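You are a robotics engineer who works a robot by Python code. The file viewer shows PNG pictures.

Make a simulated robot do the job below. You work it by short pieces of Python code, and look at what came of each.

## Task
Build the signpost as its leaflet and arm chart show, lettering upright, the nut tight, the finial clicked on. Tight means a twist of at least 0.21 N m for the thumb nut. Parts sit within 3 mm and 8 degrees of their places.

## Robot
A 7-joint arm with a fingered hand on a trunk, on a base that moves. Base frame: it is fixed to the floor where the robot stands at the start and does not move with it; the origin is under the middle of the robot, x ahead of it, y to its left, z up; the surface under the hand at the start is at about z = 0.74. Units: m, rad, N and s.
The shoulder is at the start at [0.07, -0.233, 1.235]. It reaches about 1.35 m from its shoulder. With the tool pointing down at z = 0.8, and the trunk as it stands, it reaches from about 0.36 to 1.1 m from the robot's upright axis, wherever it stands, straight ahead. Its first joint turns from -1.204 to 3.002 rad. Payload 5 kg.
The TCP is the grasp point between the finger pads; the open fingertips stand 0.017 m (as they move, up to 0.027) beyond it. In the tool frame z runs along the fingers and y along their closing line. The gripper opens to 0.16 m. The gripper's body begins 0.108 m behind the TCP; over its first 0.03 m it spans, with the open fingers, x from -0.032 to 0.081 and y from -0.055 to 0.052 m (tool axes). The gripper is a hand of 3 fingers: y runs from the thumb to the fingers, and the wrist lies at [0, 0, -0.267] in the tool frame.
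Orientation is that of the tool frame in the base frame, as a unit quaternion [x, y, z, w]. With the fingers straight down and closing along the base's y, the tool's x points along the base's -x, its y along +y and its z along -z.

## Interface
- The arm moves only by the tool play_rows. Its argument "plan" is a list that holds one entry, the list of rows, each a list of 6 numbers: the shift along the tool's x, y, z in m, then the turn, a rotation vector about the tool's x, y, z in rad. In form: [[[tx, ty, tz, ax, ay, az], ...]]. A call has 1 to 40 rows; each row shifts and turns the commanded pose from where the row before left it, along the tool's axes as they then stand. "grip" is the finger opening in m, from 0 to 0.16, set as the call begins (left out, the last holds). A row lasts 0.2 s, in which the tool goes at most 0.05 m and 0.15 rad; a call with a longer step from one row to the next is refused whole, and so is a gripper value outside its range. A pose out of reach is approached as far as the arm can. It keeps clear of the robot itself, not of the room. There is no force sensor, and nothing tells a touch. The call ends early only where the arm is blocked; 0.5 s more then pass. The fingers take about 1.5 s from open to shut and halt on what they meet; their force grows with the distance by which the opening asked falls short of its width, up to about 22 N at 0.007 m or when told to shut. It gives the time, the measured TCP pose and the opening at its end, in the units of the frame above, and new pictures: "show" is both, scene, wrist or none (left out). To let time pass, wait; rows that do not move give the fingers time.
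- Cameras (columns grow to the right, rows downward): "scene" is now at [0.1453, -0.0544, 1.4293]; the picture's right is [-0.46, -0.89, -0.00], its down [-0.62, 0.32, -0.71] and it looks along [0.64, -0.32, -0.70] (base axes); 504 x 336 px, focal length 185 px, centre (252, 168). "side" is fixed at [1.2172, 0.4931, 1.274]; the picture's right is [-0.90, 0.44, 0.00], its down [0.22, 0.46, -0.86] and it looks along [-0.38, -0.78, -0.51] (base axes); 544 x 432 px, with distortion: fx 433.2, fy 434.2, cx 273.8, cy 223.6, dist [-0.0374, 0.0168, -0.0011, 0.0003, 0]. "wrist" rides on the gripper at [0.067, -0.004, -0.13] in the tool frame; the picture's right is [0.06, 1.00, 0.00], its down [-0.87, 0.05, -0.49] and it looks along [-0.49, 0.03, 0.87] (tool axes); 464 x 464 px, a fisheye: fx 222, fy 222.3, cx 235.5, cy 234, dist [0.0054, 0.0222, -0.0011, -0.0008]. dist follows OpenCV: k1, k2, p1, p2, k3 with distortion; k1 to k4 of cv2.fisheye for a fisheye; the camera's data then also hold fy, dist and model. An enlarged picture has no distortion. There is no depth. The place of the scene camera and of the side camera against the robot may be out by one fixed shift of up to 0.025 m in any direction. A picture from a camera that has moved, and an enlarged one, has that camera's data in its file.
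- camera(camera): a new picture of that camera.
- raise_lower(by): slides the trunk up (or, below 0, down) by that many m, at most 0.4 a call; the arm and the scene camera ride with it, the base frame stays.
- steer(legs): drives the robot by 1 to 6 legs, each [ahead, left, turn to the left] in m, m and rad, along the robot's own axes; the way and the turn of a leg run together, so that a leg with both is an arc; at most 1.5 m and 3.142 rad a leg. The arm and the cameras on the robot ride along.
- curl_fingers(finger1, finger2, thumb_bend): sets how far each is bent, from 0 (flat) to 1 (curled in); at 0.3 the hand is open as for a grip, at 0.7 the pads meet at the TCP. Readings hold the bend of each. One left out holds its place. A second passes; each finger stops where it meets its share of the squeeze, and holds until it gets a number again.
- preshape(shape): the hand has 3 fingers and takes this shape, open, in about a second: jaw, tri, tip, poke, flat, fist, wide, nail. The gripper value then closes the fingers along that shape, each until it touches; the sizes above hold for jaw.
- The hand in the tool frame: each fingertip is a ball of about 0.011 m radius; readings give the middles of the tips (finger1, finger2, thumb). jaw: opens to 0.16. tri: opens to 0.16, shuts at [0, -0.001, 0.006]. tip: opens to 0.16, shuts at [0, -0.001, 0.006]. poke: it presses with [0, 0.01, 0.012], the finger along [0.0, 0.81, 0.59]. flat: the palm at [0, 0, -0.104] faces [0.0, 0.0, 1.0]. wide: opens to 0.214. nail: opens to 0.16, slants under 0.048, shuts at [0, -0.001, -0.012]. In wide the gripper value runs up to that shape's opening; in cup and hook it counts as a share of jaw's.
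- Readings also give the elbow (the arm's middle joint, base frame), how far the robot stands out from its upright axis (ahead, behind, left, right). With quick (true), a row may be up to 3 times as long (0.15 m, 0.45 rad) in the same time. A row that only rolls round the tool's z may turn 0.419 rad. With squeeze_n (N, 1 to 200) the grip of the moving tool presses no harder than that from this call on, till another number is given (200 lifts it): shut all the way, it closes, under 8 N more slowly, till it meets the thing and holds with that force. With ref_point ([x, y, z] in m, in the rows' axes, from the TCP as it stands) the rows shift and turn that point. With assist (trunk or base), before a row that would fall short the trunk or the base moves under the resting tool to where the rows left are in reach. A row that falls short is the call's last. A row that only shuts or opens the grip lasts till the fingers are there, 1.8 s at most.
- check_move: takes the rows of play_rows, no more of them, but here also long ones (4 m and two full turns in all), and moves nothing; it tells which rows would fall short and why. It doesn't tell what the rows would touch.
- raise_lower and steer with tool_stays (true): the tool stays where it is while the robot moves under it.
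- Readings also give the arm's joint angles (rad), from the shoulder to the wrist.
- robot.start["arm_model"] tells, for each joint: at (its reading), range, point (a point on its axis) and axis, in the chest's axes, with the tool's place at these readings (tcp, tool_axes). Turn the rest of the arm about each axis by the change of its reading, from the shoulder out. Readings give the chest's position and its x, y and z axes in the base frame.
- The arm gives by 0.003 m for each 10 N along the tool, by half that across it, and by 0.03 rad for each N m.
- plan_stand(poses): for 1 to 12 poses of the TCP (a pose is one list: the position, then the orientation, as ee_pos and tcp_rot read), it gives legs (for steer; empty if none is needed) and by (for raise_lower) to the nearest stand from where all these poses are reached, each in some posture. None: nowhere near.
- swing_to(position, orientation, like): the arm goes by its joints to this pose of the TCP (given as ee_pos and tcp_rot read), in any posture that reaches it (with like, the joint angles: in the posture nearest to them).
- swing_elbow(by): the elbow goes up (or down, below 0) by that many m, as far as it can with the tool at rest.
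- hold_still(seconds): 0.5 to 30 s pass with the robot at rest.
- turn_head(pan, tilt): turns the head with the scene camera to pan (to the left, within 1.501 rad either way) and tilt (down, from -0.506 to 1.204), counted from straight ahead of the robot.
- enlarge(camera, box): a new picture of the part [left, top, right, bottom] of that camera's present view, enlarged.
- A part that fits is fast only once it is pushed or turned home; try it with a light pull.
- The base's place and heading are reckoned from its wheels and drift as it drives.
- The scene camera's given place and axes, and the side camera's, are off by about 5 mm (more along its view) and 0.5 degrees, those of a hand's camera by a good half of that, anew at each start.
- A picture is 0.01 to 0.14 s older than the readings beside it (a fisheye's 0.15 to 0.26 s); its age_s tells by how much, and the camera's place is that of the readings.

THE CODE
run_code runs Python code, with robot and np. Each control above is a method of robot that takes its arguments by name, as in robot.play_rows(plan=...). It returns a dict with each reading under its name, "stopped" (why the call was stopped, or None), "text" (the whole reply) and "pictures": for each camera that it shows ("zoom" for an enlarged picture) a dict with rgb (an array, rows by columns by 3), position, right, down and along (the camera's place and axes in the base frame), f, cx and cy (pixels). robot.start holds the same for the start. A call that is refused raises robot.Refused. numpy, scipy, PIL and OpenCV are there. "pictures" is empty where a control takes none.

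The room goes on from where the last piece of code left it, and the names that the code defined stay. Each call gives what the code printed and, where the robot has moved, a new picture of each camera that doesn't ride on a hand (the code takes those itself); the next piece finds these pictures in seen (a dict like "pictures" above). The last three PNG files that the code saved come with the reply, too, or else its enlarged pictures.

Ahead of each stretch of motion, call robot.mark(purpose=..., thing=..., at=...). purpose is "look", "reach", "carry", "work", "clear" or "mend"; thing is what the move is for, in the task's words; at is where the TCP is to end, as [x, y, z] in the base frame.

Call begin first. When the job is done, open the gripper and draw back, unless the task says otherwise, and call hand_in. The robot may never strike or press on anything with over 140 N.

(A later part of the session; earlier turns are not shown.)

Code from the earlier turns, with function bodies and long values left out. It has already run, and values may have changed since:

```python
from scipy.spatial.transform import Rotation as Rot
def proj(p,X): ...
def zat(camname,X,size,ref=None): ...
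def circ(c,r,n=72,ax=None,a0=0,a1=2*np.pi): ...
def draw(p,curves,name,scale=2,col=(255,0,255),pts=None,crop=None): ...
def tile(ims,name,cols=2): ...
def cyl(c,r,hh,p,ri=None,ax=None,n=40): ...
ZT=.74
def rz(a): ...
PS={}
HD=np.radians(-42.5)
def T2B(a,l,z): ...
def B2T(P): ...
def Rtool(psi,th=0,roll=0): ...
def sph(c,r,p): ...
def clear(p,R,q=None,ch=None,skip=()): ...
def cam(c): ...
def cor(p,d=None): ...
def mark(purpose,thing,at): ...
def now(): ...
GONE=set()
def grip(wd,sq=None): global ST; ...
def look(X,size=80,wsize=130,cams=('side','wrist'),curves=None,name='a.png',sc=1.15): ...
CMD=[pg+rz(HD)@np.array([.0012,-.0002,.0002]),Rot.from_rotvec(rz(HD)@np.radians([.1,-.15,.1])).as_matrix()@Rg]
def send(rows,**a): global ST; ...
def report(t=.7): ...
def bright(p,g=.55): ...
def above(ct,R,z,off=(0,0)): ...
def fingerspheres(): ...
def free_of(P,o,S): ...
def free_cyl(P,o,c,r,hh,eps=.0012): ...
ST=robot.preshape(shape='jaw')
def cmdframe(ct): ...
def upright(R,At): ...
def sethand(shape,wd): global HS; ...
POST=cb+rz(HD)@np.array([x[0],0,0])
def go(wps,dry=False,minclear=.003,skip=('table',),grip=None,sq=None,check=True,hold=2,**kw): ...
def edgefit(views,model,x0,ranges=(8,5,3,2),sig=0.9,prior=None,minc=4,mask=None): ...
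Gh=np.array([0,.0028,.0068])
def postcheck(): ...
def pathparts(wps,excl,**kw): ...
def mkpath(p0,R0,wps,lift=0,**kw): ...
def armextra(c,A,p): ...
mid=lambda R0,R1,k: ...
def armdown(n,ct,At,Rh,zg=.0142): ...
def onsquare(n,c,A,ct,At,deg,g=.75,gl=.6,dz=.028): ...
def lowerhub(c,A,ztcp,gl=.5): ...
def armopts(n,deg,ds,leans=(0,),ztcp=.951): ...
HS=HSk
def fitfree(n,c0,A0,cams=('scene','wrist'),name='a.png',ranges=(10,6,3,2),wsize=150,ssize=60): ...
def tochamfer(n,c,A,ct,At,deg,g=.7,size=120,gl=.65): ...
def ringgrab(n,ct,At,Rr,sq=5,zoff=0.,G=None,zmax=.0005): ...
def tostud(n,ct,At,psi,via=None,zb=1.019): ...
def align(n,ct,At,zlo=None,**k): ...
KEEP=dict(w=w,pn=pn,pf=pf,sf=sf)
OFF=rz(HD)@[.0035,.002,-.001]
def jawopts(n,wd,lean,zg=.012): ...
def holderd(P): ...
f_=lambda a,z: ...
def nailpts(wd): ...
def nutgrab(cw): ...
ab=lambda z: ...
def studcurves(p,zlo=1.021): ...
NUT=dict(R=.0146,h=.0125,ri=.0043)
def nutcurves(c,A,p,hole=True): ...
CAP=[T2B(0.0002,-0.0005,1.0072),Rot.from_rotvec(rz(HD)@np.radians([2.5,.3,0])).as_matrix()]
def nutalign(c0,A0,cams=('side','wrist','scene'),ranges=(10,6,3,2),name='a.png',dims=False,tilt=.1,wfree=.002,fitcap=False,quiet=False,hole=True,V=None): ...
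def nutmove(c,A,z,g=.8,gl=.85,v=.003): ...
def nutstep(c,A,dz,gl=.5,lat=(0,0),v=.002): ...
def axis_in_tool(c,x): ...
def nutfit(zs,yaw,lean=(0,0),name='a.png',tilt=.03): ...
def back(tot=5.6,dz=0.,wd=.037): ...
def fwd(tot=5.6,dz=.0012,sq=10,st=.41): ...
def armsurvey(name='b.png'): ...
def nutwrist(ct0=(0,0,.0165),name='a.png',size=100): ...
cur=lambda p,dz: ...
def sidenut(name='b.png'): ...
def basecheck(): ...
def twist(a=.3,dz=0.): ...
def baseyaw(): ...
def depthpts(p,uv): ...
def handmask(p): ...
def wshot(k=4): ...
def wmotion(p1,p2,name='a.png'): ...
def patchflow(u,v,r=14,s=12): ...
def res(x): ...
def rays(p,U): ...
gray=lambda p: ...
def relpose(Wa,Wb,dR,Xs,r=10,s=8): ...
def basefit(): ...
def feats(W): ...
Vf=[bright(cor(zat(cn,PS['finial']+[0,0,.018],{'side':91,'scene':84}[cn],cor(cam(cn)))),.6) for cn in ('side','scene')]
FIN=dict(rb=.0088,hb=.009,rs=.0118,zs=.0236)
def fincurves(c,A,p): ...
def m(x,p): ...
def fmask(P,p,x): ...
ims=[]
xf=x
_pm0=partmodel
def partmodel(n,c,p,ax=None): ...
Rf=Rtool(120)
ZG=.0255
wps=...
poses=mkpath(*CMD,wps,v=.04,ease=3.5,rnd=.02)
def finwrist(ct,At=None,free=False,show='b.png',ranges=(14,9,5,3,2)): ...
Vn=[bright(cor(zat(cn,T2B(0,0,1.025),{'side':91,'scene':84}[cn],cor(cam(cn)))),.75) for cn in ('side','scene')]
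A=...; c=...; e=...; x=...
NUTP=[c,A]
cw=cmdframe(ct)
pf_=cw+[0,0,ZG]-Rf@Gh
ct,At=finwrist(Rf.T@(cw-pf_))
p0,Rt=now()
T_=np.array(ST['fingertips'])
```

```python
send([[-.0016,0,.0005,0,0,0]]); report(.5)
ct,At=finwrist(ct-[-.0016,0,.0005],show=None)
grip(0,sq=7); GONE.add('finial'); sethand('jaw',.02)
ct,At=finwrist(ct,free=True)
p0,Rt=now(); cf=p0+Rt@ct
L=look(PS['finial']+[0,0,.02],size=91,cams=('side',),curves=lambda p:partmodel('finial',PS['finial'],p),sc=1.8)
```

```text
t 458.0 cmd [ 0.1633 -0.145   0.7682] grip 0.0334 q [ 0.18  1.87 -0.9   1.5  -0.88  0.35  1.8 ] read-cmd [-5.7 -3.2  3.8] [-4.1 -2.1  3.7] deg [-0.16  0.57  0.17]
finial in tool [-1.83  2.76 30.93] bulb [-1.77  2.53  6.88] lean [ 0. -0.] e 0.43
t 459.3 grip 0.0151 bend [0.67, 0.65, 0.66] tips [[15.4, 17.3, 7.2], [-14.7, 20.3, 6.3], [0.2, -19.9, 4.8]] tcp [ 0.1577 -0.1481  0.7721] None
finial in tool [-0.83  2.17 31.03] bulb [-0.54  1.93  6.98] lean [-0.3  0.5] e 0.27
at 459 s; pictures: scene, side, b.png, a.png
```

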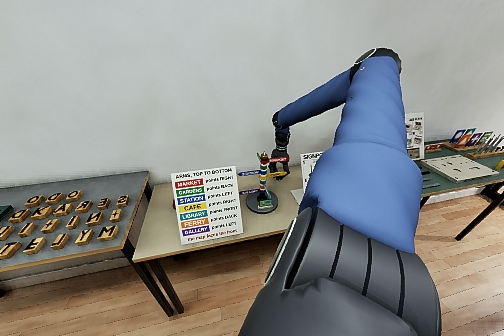

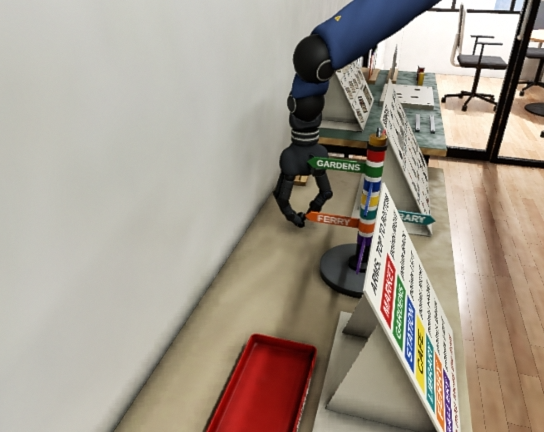

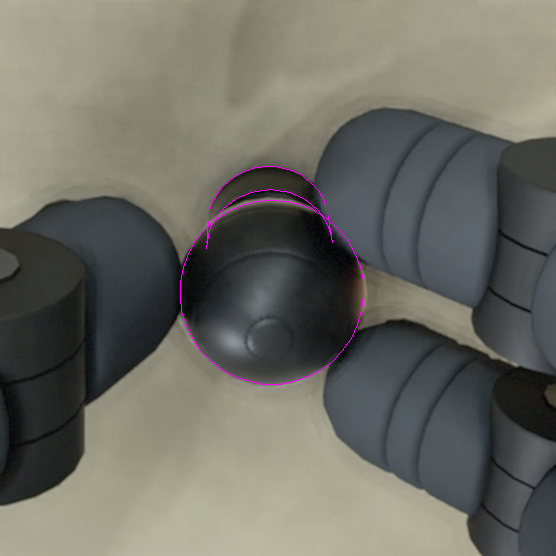

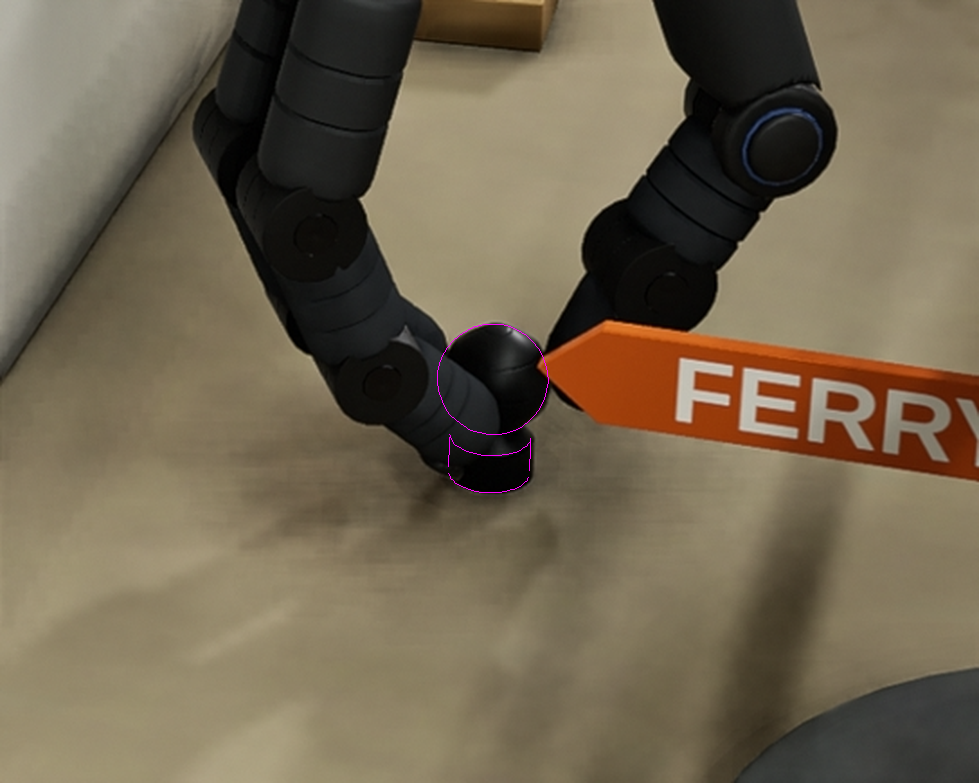

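```python
Rp=upright(Rtool(108),At); BIAS=np.array([-.0015,-.0015])
ab=lambda z:above(ct,Rp,z,-BIAS)
wps=[(T2B(.16,-.143,.88),CMD[1]),(T2B(.115,-.11,1.06),mid(CMD[1],Rp,.6)),(T2B(.035,-.035,1.12),Rp),(ab(1.072),Rp),(ab(1.047),Rp)]
sethand('jaw',.02); HS=np.vstack([HS,[*(ct-[0,0,.008]),.009]])
print('parts',pathparts(wps,('finial',)))
mark('carry','finial',T2B(0,0,1.058))
go(wps,rnd=.025,ease=4,w=.14,v=.04,lift=2,minclear=-.004,grip=0.,sq=12)
ct,At=finwrist(ct,At,free=True,ranges=(10,6,3,2))
def finalign(c0,A0,cams=('side','wrist','scene'),ranges=(14,9,5,3,2,1.5),name='a.png',tilt=.06,V=None,quiet=False):
    FS=fingerspheres(); X=T2B(0,0,(c0[2]+.02+1.022)/2)
    if V is None: V=[bright(cor(zat(cn,X,{'side':91,'wrist':100,'scene':84}[cn],cor(cam(cn)))),.7) for cn in cams]
    sh=lambda x,p:{'side':x[11:14],'wrist':x[5:8],'scene':x[8:11]}[p['cam']]
    ps=lambda x:(c0+x[:3],Rot.from_rotvec([x[3],x[4],0]).as_matrix()@A0)
    def parts(x,p):
        c,A=ps(x); nc,ok=nutcurves(NUTP[0],NUTP[1],p,False); return fincurves(c,A,p),studcurves(p,1.032),nc,ok,partmodel('cap',CAP[0],p,CAP[1])[:4]
    def m(x,p):
        f,s,nc,ok,cp=parts(x,p); return [k+sh(x,p) for k in f+s+nc+cp]
    def mask(P,p,x):
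        f,s,nc,ok,cp=parts(x,p); c,A=ps(x); P=P-sh(x,p); o=free_of(P,p['position'],FS); n0=sum(map(len,f)); n1=n0+sum(map(len,s)); n2=n1+len(ok); cam_=p['position']
        bulb=np.array([[*(c+A[:,2]*FIN['zs']),FIN['rs']+.0005]])
        o[:n0-40]&=free_of(P[:n0-40],cam_,bulb)
        if p['cam']!='wrist': o[n0-40:n0]&=(P[n0-40:n0]-c)@A[:,2]>FIN['zs']-.009
        o[n0:]&=free_of(P[n0:],cam_,bulb)&free_cyl(P[n0:],cam_,c-[0,0,.0005],FIN['rb']+.0005,.016)
        o[n0:n1]&=P[n0:n1,2]<c[2]; o[n1:n2]&=ok
        o[n1:]&=free_cyl(P[n1:],cam_,POST+[0,0,1.0302],.0042,.015)
        o[n2:]&=free_cyl(P[n2:],cam_,NUTP[0]+[0,0,.0003],NUT['R']+.0003,NUT['h']); return o
    pri=lambda x:np.r_[x[:3]/.01,x[3:5]/tilt,x[5:8]/.002,x[8:11]/.0007,x[11:14]/.0005]
    x,e,E=edgefit(V,m,np.r_[np.zeros(8),rz(HD)@[-.0002,-.0006,0],rz(HD)@[-.0005,0,.0002]],ranges=ranges,prior=pri,mask=mask); c,A=ps(x)
    if name:
        ims=[]
        for p in V:
            u,v=proj(p,X)[0]; sc={'side':1.6,'wrist':1.1,'scene':3.2}[p['cam']]; cur=m(x,p); ok=mask(np.vstack(cur),p,x); k=0; cu=[]
            for q in cur:
                o=ok[k:k+len(q)]; k+=len(q); cu+=[q[i:i+2] for i in range(len(q)-1) if o[i] and o[i+1]]
            ims.append(draw(p,cu,None,sc,crop=(u*sc-250,v*sc-255,u*sc+250,v*sc+255) if p['cam']!='wrist' else (5,0,505,510)))
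        tile(ims,name,len(ims))
    off=B2T(c); p0,Rt=now()
    if not quiet: print('finial a,l mm',(off[:2]*1000).round(2),'z',off[2].round(4),'lean',np.degrees(A[:,2]@rz(HD))[:2].round(1),'e',round(e,2),'sh w,sc,si',(x[5:14].reshape(3,3)@rz(HD)*1000).round(1).tolist(),'in tool',(Rt.T@(c+x[5:8]-p0)*1000).round(1),'cmd-z',round((CMD[0][2]-c[2])*1000,1))
    return c,A,e,x,V
p0,Rt=now(); c,A,e,x,V=finalign(p0+Rt@ct,Rt@At)
```

```text
parts 0.0328
rows 18 clear (-0.002, 'post', array([-0.   ,  0.001,  1.078])) margin 0.26
t 463.5 cmd [-0.0004  0.0014  1.0781] grip 0.0158 q [ 0.39  2.27 -0.61  2.01 -1.17  0.53  2.32] read-cmd [-1.1 -2.1  6.1] [-0.7 -1.8  6.5] deg [-0.15  0.49  0.36]
finial in tool [-0.12  3.31 30.17] bulb [-0.92  3.38  6.13] lean [ 2.  -2.1] e 0.39
finial a,l mm [ 1.25 -0.49] z 1.0518 lean [ 1.6 -2.5] e 0.42 sh w,sc,si [[-0.2, 1.6, 2.9], [-0.2, -0.5, 0.1], [-0.5, -0.2, 0.2]] in tool [ 0.6  3.5 29.4] cmd-z 26.2
at 464 s; pictures: scene, side, b.png, a.png
```

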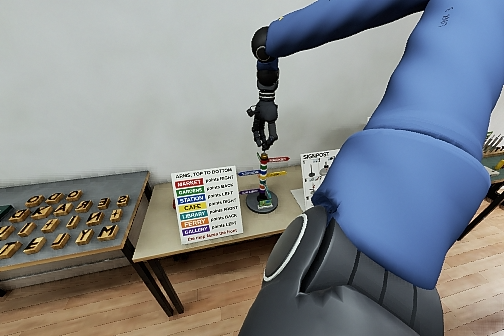

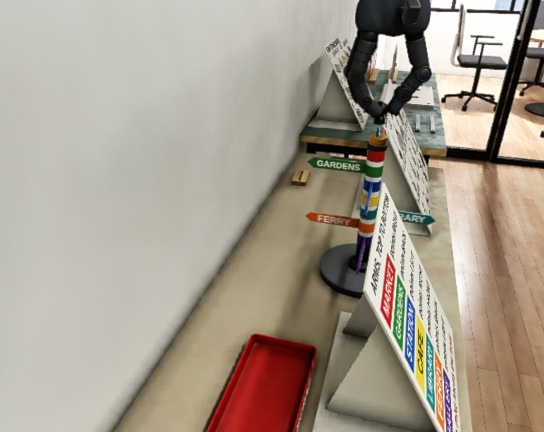

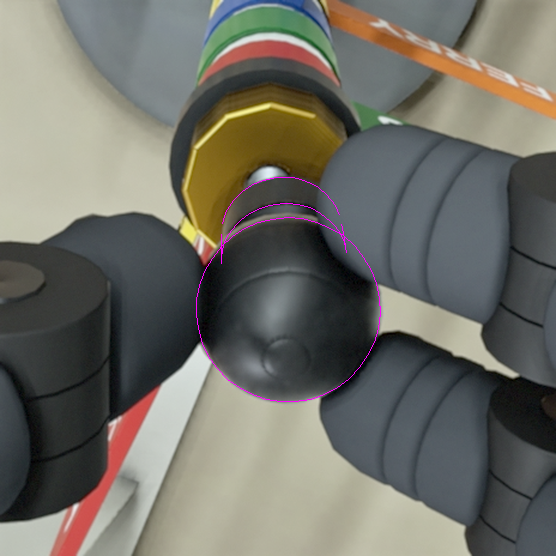

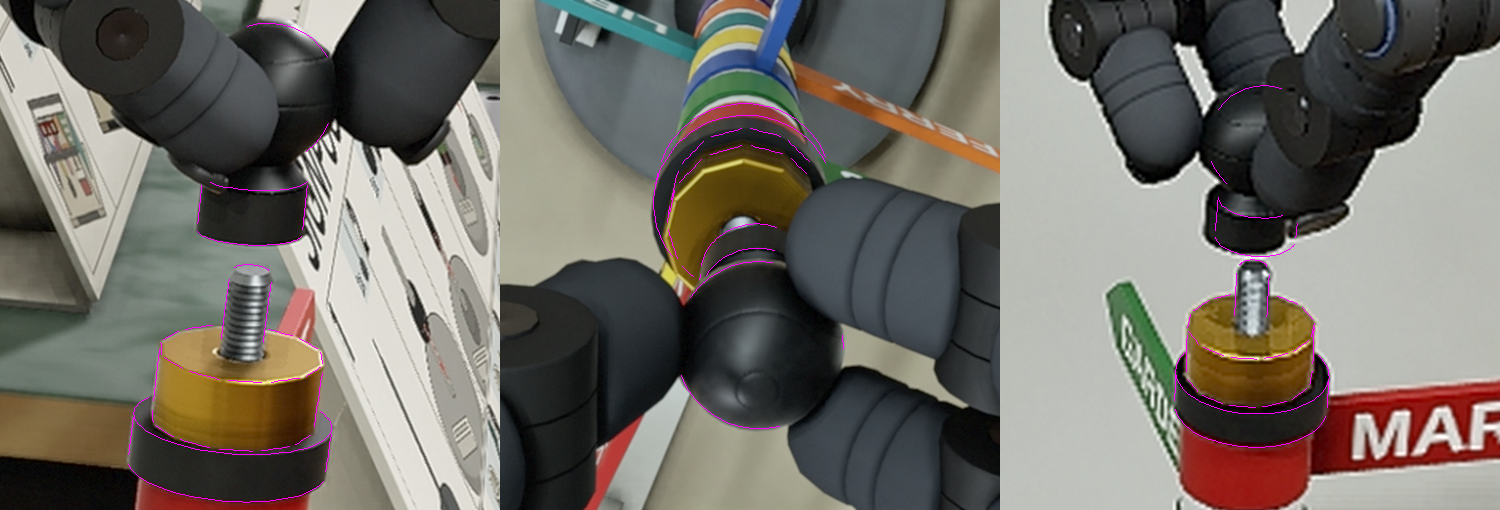

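```python
c0=c+rz(HD)@np.array([0,.0023,0])
c,A,e,x,V=finalign(c0,A,cams=('side','scene'),ranges=(9,5,3,2,1.5))
for p in V: print(p['cam'],B2T(np.array(p['position'])))
look(T2B(0,0,1.052),size=70,wsize=110,cams=('side','wrist','scene'),name='b.png',sc=1.1)
```

```text
finial a,l mm [1.24 2.11] z 1.0527 lean [ 0.6 -1.8] e 0.31 sh w,sc,si [[0.0, 0.0, 0.0], [-0.2, -0.6, 0.1], [-0.4, -0.1, 0.2]] in tool [ 1.4  4.1 31.3] cmd-z 25.3
side [-0.0318  0.7376  1.2781]
scene [-0.6738  0.2104  1.4503]
at 464 s; pictures: a.png, b.png
```

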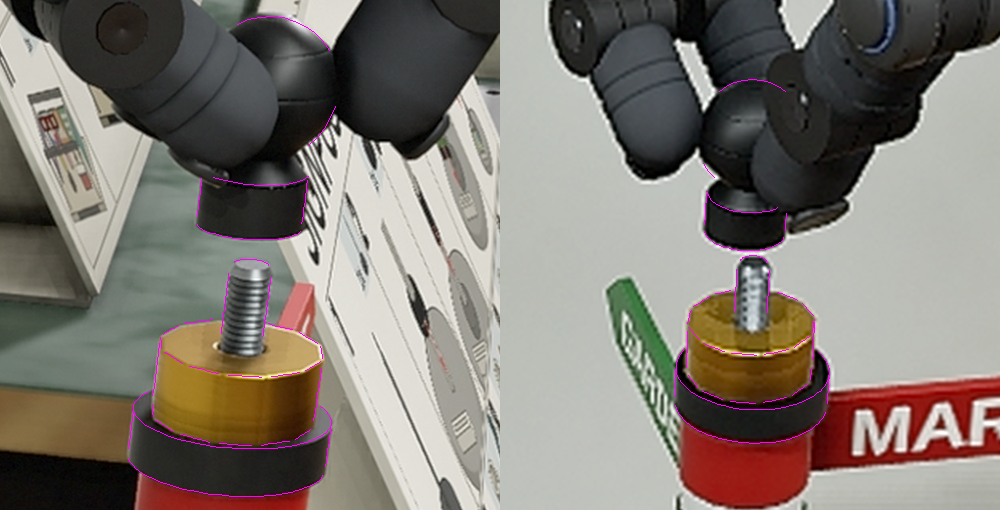

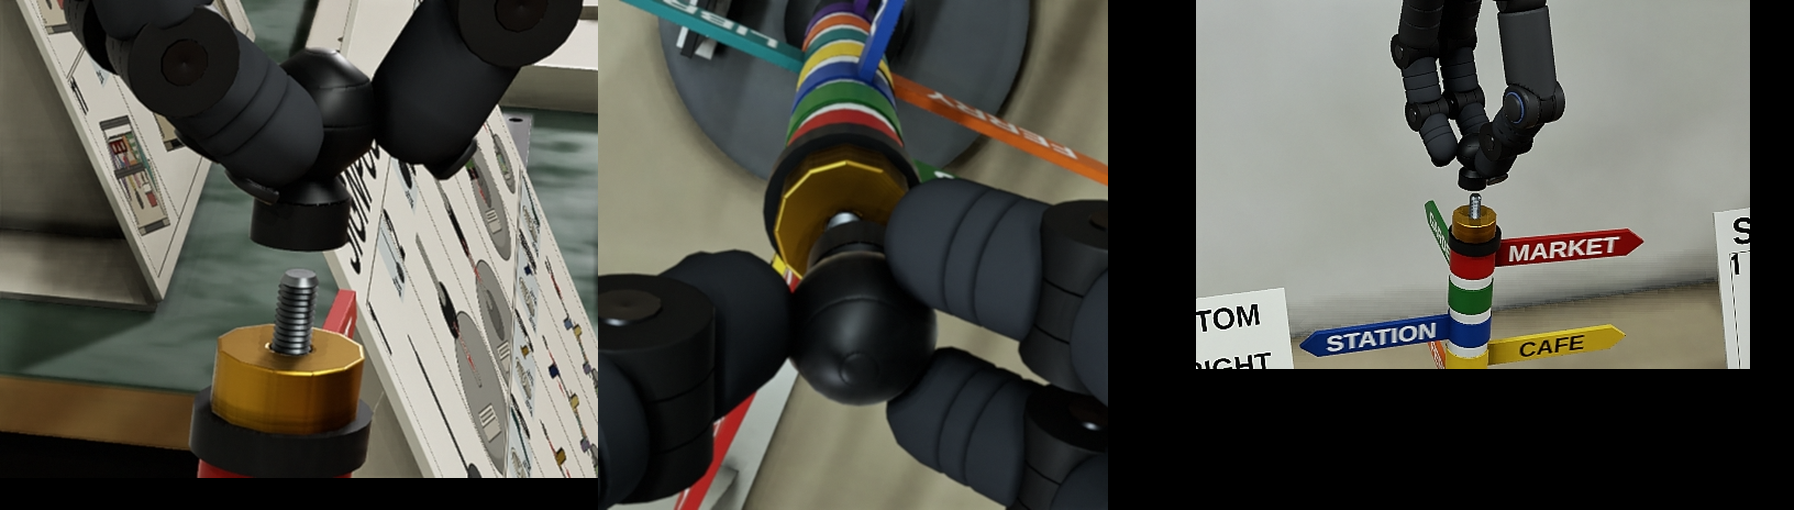

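```python
mark('carry','finial',T2B(-.001,.0,1.072))
c,A=nutmove(c,A,1.0468,g=.9,gl=.85)
c,A,e,x,V=finalign(c,A,cams=('side','scene'),ranges=(9,5,3,2,1.5))
```

```text
rows 3 clear (0.118, 'chart', array([-0.002,  0.   ,  1.072])) margin 0.3
t 464.4 cmd [-0.0017  0.0001  1.0721] grip 0.0158 q [ 0.38  2.26 -0.62  2.02 -1.17  0.5   2.34] read-cmd [-1.7 -3.9  3.4] [-1.1 -2.4  3.7] deg [-0.    0.25 -0.13]
finial a,l mm [-0.54 -1.36] z 1.0452 lean [ 0.1 -0. ] e 0.32 sh w,sc,si [[-0.0, 0.0, -0.0], [-0.2, -0.7, 0.1], [-0.5, 0.0, 0.3]] in tool [ 1.9  3.9 30.2] cmd-z 26.9
at 464 s; pictures: scene, side, a.png
```

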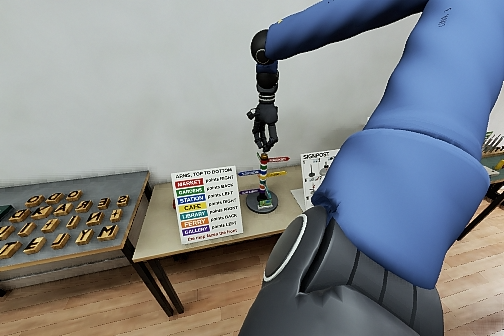

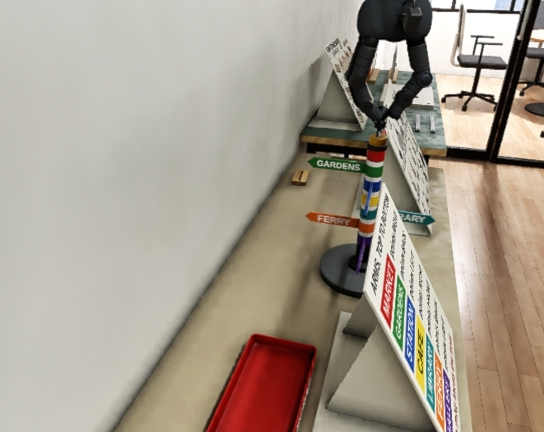

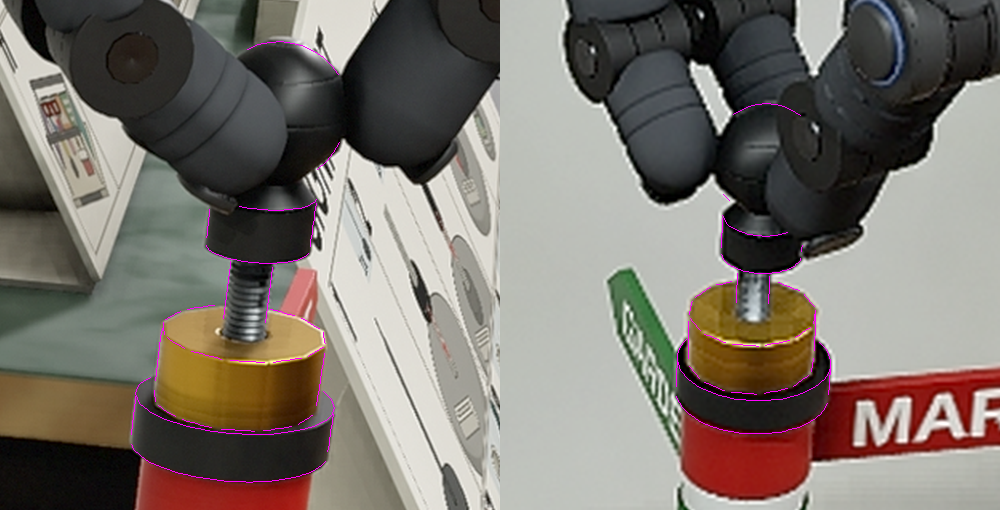

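```python
c,A=nutmove(c,A,1.0440,g=.65,gl=0)
c,A,e,x,V=finalign(c,A,cams=('side','scene'),ranges=(9,5,3,2,1.5))
```

```text
rows 1 clear (0.117, 'chart', array([-0.001,  0.001,  1.071])) margin 0.3
t 464.8 cmd [-0.0014  0.001   1.0709] grip 0.0159 q [ 0.38  2.26 -0.62  2.02 -1.17  0.5   2.34] read-cmd [-2.3 -3.6  4.4] [-0.9 -2.1  5. ] deg [ 0.01  0.31 -0.04]
finial a,l mm [-0.2  -1.12] z 1.0449 lean [-0.5 -0.3] e 0.33 sh w,sc,si [[-0.0, -0.0, 0.0], [-0.3, -0.6, 0.0], [-0.5, 0.0, 0.2]] in tool [ 0.7  4.3 30.3] cmd-z 26.0
at 465 s; pictures: scene, side, a.png
```

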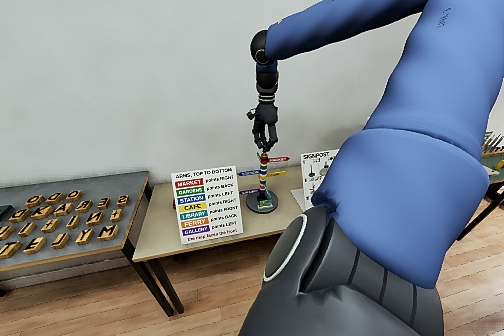

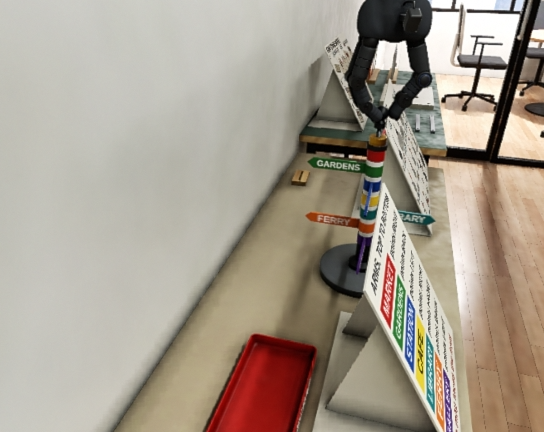

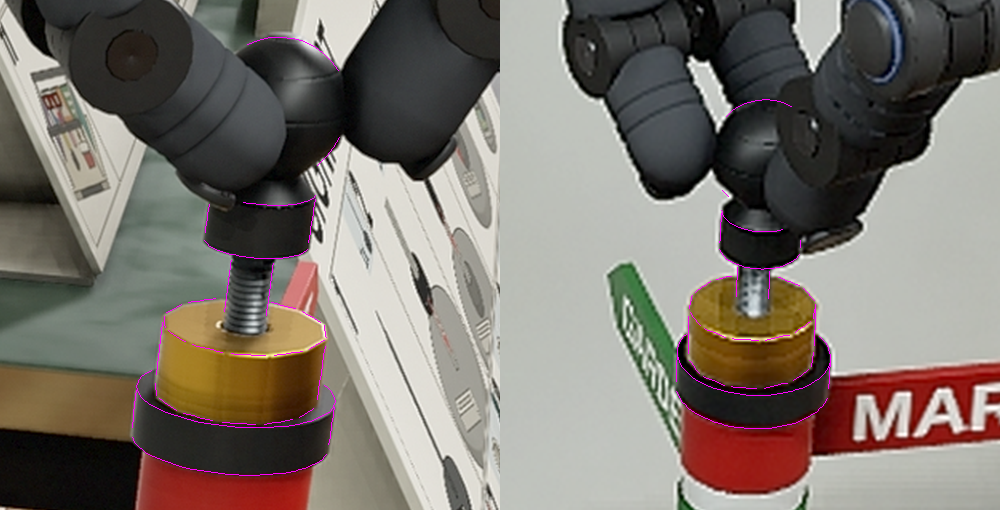

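```python
go([(CMD[0]+rz(HD)@np.array([0.,.0007,-.0018]),CMD[1])],v=.003,w=.025,ease=0,rnd=0,skip=('table','post'),hold=0)
c,A,e,x,V=finalign(c+np.array([0,0,-.001]),A,cams=('side','scene'),ranges=(9,5,3,2,1.5))
```

```text
rows 1 clear (0.116, 'chart', array([-0.001,  0.002,  1.069])) margin 0.3
t 465.5 cmd [-0.0014  0.0017  1.0691] grip 0.0159 q [ 0.38  2.26 -0.61  2.02 -1.17  0.5   2.34] read-cmd [-1.1 -2.7  5. ] [-0.9 -3.1  4.9] deg [-0.04  0.34 -0.02]
finial a,l mm [0.4  0.08] z 1.0424 lean [-0.6  0. ] e 0.35 sh w,sc,si [[0.0, -0.0, 0.0], [-0.3, -0.7, 0.1], [-0.5, -0.0, 0.3]] in tool [ 0.6  3.6 31.6] cmd-z 26.7
at 465 s; pictures: scene, side, a.png
```

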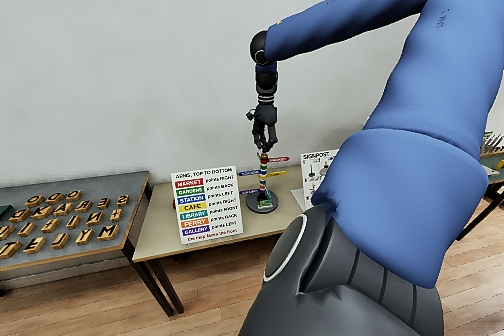

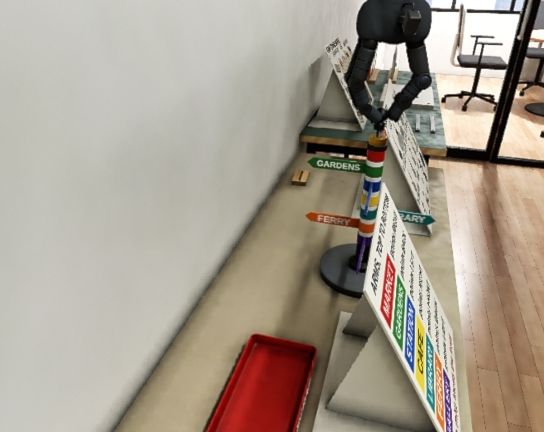

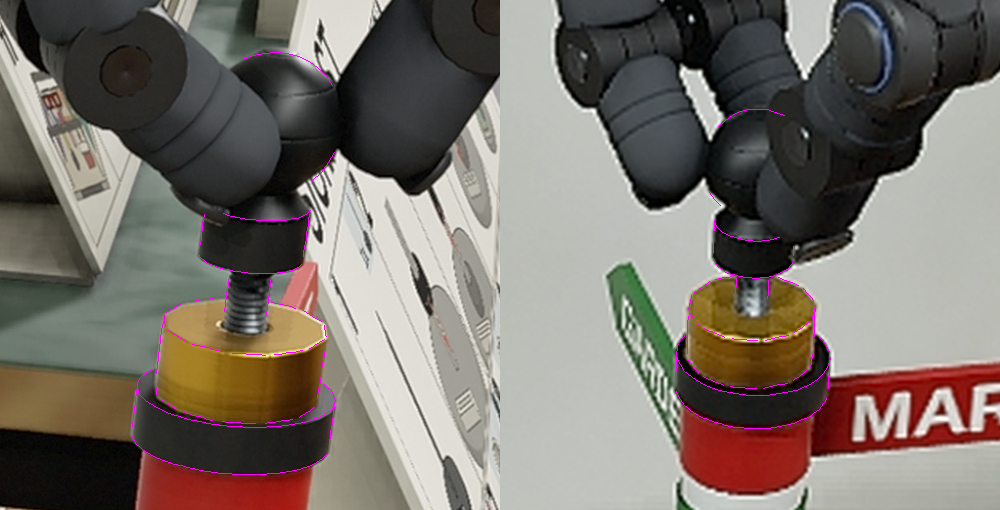

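```python
mark('work','finial',CMD[0]+np.array([0,0,-.016]))
go([(CMD[0]+rz(HD)@np.array([-.0002,0,-.006]),CMD[1])],v=.003,w=.025,ease=0,rnd=0,skip=('table','post'),hold=0)
c,A,e,x,V=finalign(c+np.array([0,0,-.004]),A,cams=('side','scene'),ranges=(14,9,5,3,2,1.5))
print(np.round(np.array(ST['fingertips'])*1000,1).tolist())
```

```text
rows 3 clear (0.113, 'chart', array([-0.002,  0.002,  1.063])) margin 0.3
t 466.4 cmd [-0.0016  0.0017  1.0631] grip 0.016 q [ 0.37  2.26 -0.62  2.03 -1.16  0.49  2.35] read-cmd [-1.5 -2.6  6. ] [-1.1 -1.8  5.7] deg [-0.12  0.42 -0.05]
finial a,l mm [-0.42  0.3 ] z 1.0374 lean [-0.6  0.4] e 0.33 sh w,sc,si [[-0.0, -0.0, 0.0], [-0.2, -0.5, -0.1], [-0.5, 0.1, 0.4]] in tool [ 0.8  3.5 31.6] cmd-z 25.7
[[15.3, 15.9, 6.0], [-14.5, 19.2, 5.3], [0.1, -19.0, 5.1]]
at 466 s; pictures: scene, side, a.png
```

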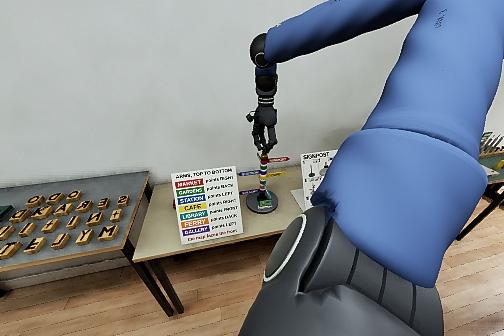

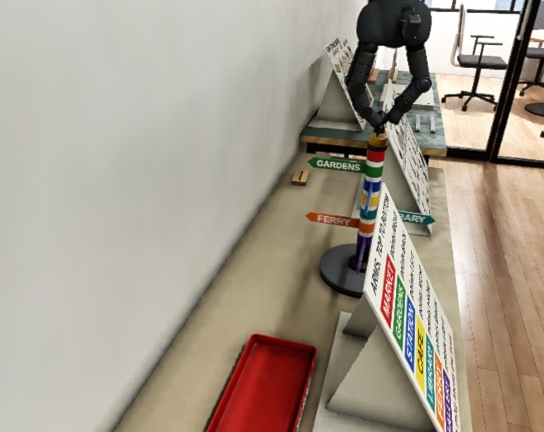

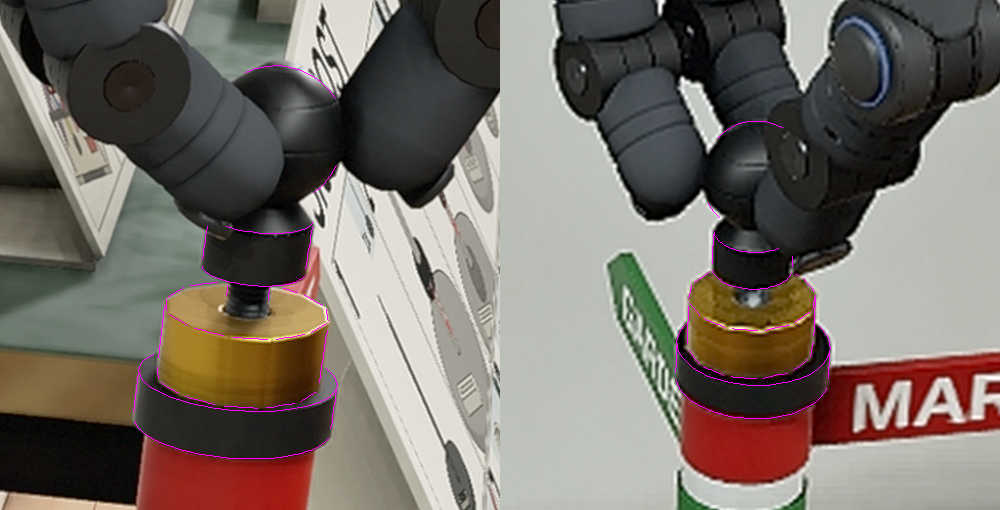

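```python
go([(CMD[0]+rz(HD)@np.array([.0001,-.0001,-.005]),CMD[1])],v=.002,w=.025,ease=0,rnd=0,skip=('table','post'),hold=0,grip=0.,sq=200)
c,A,e,x,V=finalign(c+np.array([0,0,-.002]),A,cams=('side','scene'),ranges=(14,9,5,3,2,1.5))
print(np.round(np.array(ST['fingertips'])*1000,1).tolist())
```

```text
rows 3 clear (0.111, 'chart', array([-0.001,  0.002,  1.058])) margin 0.32
t 467.4 cmd [-0.0015  0.0016  1.0581] grip 0.0161 q [ 0.37  2.26 -0.62  2.03 -1.15  0.49  2.35] read-cmd [-2.  -1.9  9.3] [-0.8 -1.9  8.9] deg [ 0.12  0.14 -0.03]
finial a,l mm [-0.29  0.24] z 1.037 lean [-0.3  0.6] e 0.3 sh w,sc,si [[0.0, 0.0, -0.0], [-0.3, -0.6, 0.1], [-0.5, 0.0, 0.3]] in tool [-0.1  3.6 30.4] cmd-z 21.1
[[15.4, 14.8, 6.3], [-15.2, 17.4, 6.0], [-0.8, -18.1, 3.7]]
at 467 s; pictures: scene, side, a.png
```

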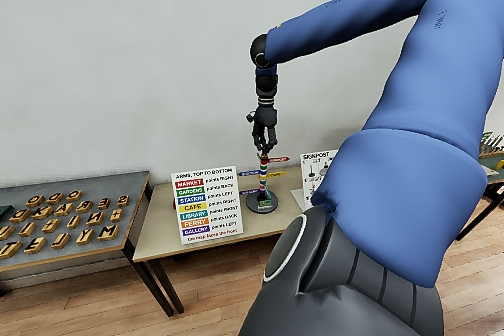

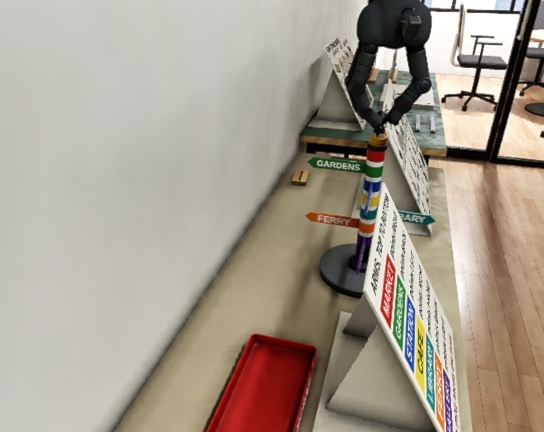

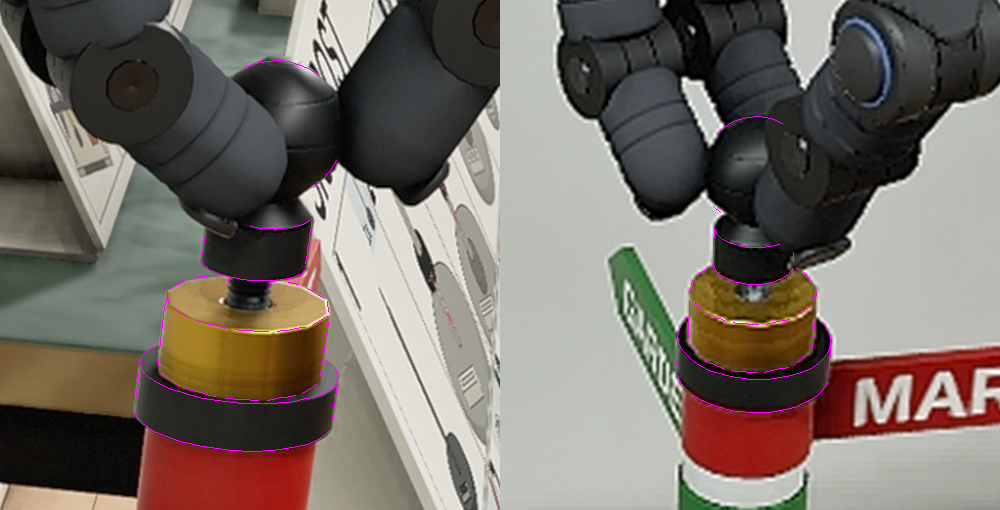

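```python
import os,glob,time
print(os.getcwd()); 
for f in sorted(glob.glob('*'),key=os.path.getmtime): print(f,os.path.getsize(f),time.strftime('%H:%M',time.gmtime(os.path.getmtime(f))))
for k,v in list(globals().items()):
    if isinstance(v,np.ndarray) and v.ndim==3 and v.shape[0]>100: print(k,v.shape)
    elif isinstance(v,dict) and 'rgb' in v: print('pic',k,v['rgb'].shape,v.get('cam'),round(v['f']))
```

```text
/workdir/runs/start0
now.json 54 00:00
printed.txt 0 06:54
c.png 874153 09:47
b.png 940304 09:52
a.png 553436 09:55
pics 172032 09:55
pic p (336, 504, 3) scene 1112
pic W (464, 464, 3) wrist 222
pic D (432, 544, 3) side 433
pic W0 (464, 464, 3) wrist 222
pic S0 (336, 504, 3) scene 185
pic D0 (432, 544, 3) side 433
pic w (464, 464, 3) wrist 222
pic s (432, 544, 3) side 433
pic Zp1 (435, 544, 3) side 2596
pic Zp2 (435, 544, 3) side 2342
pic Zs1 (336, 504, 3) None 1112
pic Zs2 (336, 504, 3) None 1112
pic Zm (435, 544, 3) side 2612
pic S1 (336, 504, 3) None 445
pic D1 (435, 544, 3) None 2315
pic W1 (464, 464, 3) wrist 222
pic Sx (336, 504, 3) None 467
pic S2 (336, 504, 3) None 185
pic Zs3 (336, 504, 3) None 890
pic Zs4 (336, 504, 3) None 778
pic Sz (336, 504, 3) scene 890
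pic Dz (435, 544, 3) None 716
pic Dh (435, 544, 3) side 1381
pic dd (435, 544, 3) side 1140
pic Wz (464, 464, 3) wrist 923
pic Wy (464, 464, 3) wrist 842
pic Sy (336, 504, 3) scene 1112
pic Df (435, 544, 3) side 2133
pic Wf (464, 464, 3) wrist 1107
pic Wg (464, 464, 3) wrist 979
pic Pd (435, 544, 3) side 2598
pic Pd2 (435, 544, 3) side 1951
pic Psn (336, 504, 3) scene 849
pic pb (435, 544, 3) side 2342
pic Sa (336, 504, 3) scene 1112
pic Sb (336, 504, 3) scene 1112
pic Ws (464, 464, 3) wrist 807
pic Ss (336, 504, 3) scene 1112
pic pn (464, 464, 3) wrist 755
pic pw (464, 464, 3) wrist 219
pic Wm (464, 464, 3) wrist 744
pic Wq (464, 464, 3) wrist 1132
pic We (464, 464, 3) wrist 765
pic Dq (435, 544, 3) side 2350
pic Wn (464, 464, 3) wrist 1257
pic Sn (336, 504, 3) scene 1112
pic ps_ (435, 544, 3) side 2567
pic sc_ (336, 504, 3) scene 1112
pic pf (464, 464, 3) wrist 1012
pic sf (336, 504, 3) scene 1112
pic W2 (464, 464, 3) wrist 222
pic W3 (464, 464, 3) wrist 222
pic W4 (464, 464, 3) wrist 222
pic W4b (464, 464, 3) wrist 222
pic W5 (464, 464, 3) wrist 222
at 467 s; pictures: none, as the robot has not moved
```

```python
from PIL import Image, ImageDraw
names=['Zs1','Zs2','S1','Sx','Zs3','Zs4','Sz','Sy','Psn','Sa','Sb','Ss']
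Wd=Image.new('RGB',(504*4,336*3))
for i,n in enumerate(names):
    im=Image.fromarray(np.asarray(globals()[n]['rgb']).astype(np.uint8)); ImageDraw.Draw(im).text((3,3),n,fill=(255,0,255)); Wd.paste(im,(504*(i%4),336*(i//4)))
Wd.save('c.png')
fs=sorted(glob.glob('pics/*'),key=os.path.getmtime); print(len(fs)); print(fs[:40])
```

```text
5172
['pics/1831_scene.json', 'pics/1844_zoom.png', 'pics/011_zoom.png', 'pics/1313_zoom.json', 'pics/1680_side.png', 'pics/2214_wrist.json', 'pics/289_wrist.png', 'pics/898_wrist.json', 'pics/1219_wrist.json', 'pics/1073_zoom.json', 'pics/1773_wrist.json', 'pics/001_scene.png', 'pics/408_zoom.png', 'pics/1429_zoom.json', 'pics/366_zoom.png', 'pics/103_wrist.json', 'pics/1262_wrist.json', 'pics/624_zoom.json', 'pics/2735_zoom.json', 'pics/463_wrist.json', 'pics/2226_side.json', 'pics/1441_wrist.png', 'pics/585_wrist.png', 'pics/2355_wrist.json', 'pics/1270_wrist.json', 'pics/1145_wrist.json', 'pics/421_wrist.json', 'pics/460_side.png', 'pics/1233_side.json', 'pics/1667_scene.png', 'pics/482_scene.json', 'pics/1353_wrist.json', 'pics/345_side.png', 'pics/050_zoom.json', 'pics/2166_wrist.png', 'pics/768_wrist.json', 'pics/486_scene.json', 'pics/1968_scene.png', 'pics/2575_scene.json', 'pics/2374_side.png']
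at 467 s; pictures: none, as the robot has not moved
```

View /workdir/runs/start0/c.png

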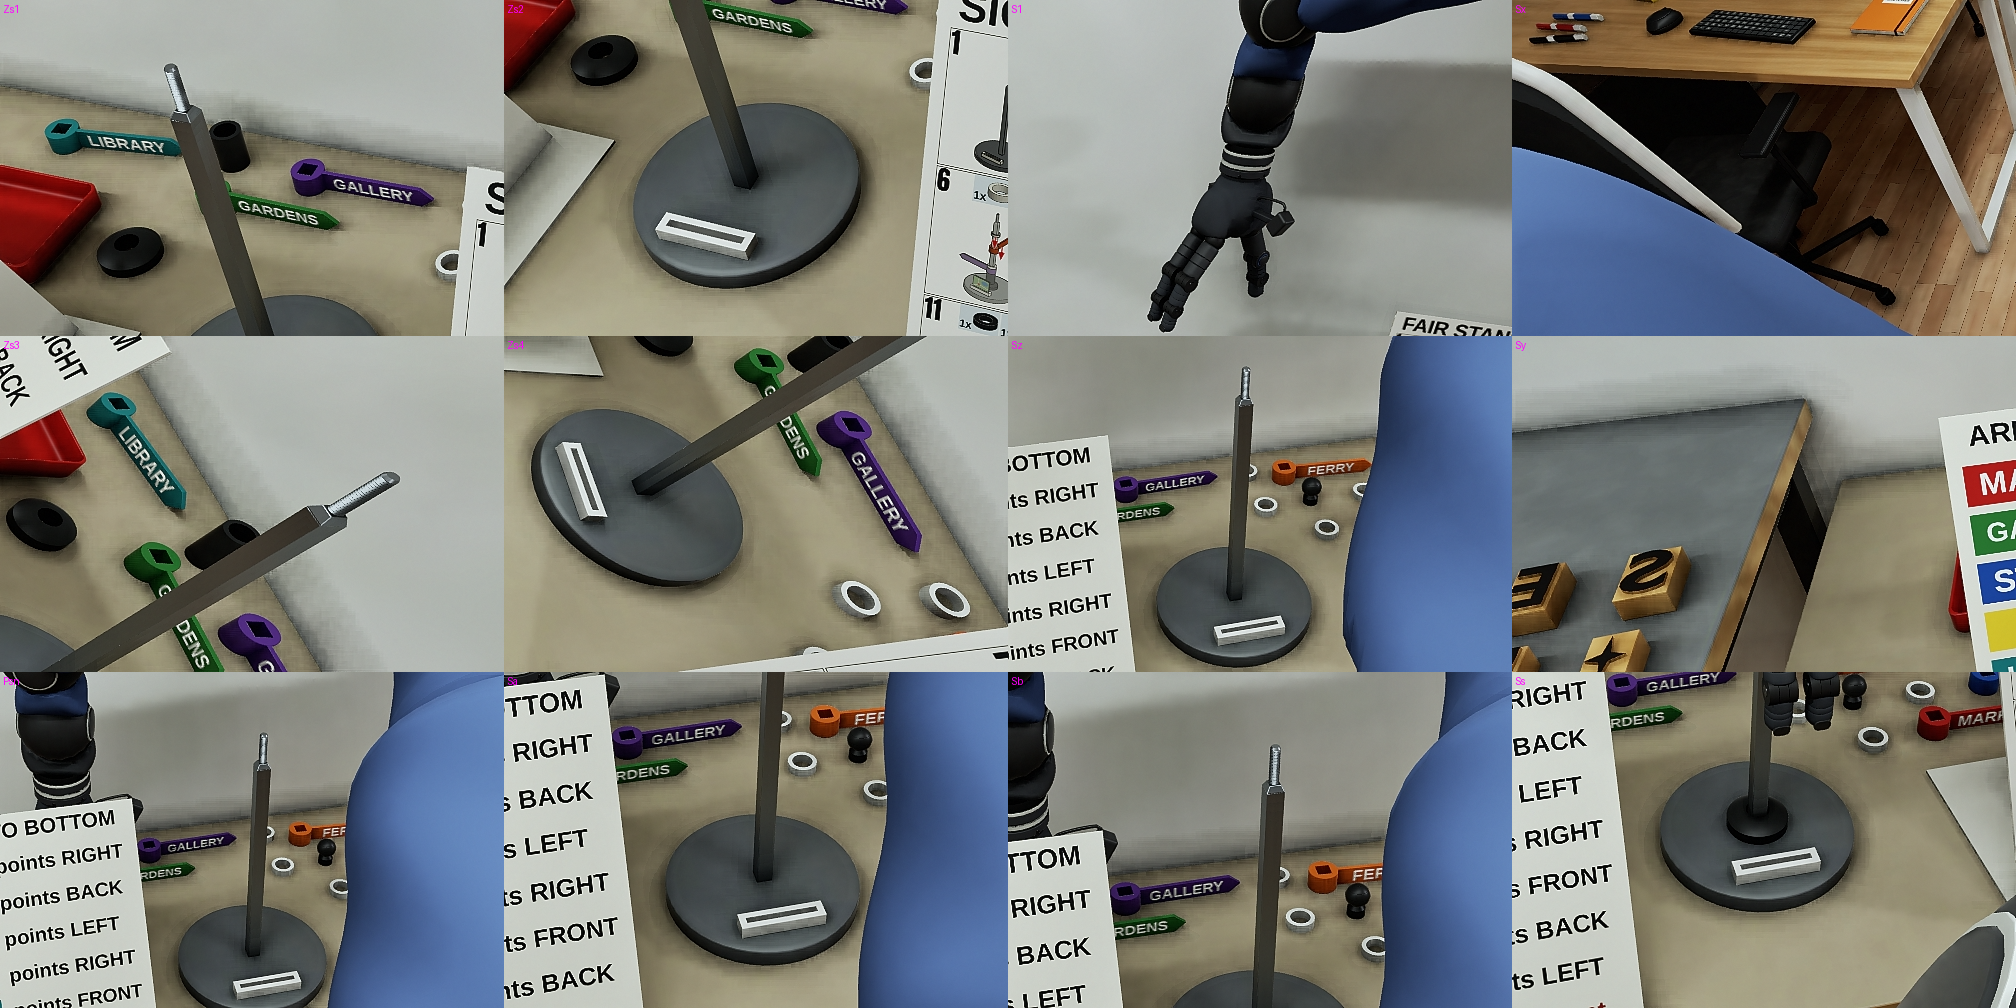

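```python
zs=sorted(glob.glob('pics/*_zoom.png'),key=lambda f:int(os.path.basename(f).split('_')[0]))[:30]
Wd=Image.new('RGB',(330*6,240*5))
for i,n in enumerate(zs):
    im=Image.open(n).convert('RGB'); im.thumbnail((330,240)); ImageDraw.Draw(im).text((3,3),n,fill=(255,0,255)); Wd.paste(im,(330*(i%6),240*(i//6)))
Wd.save('b.png')
```

```text
at 467 s; pictures: b.png
```

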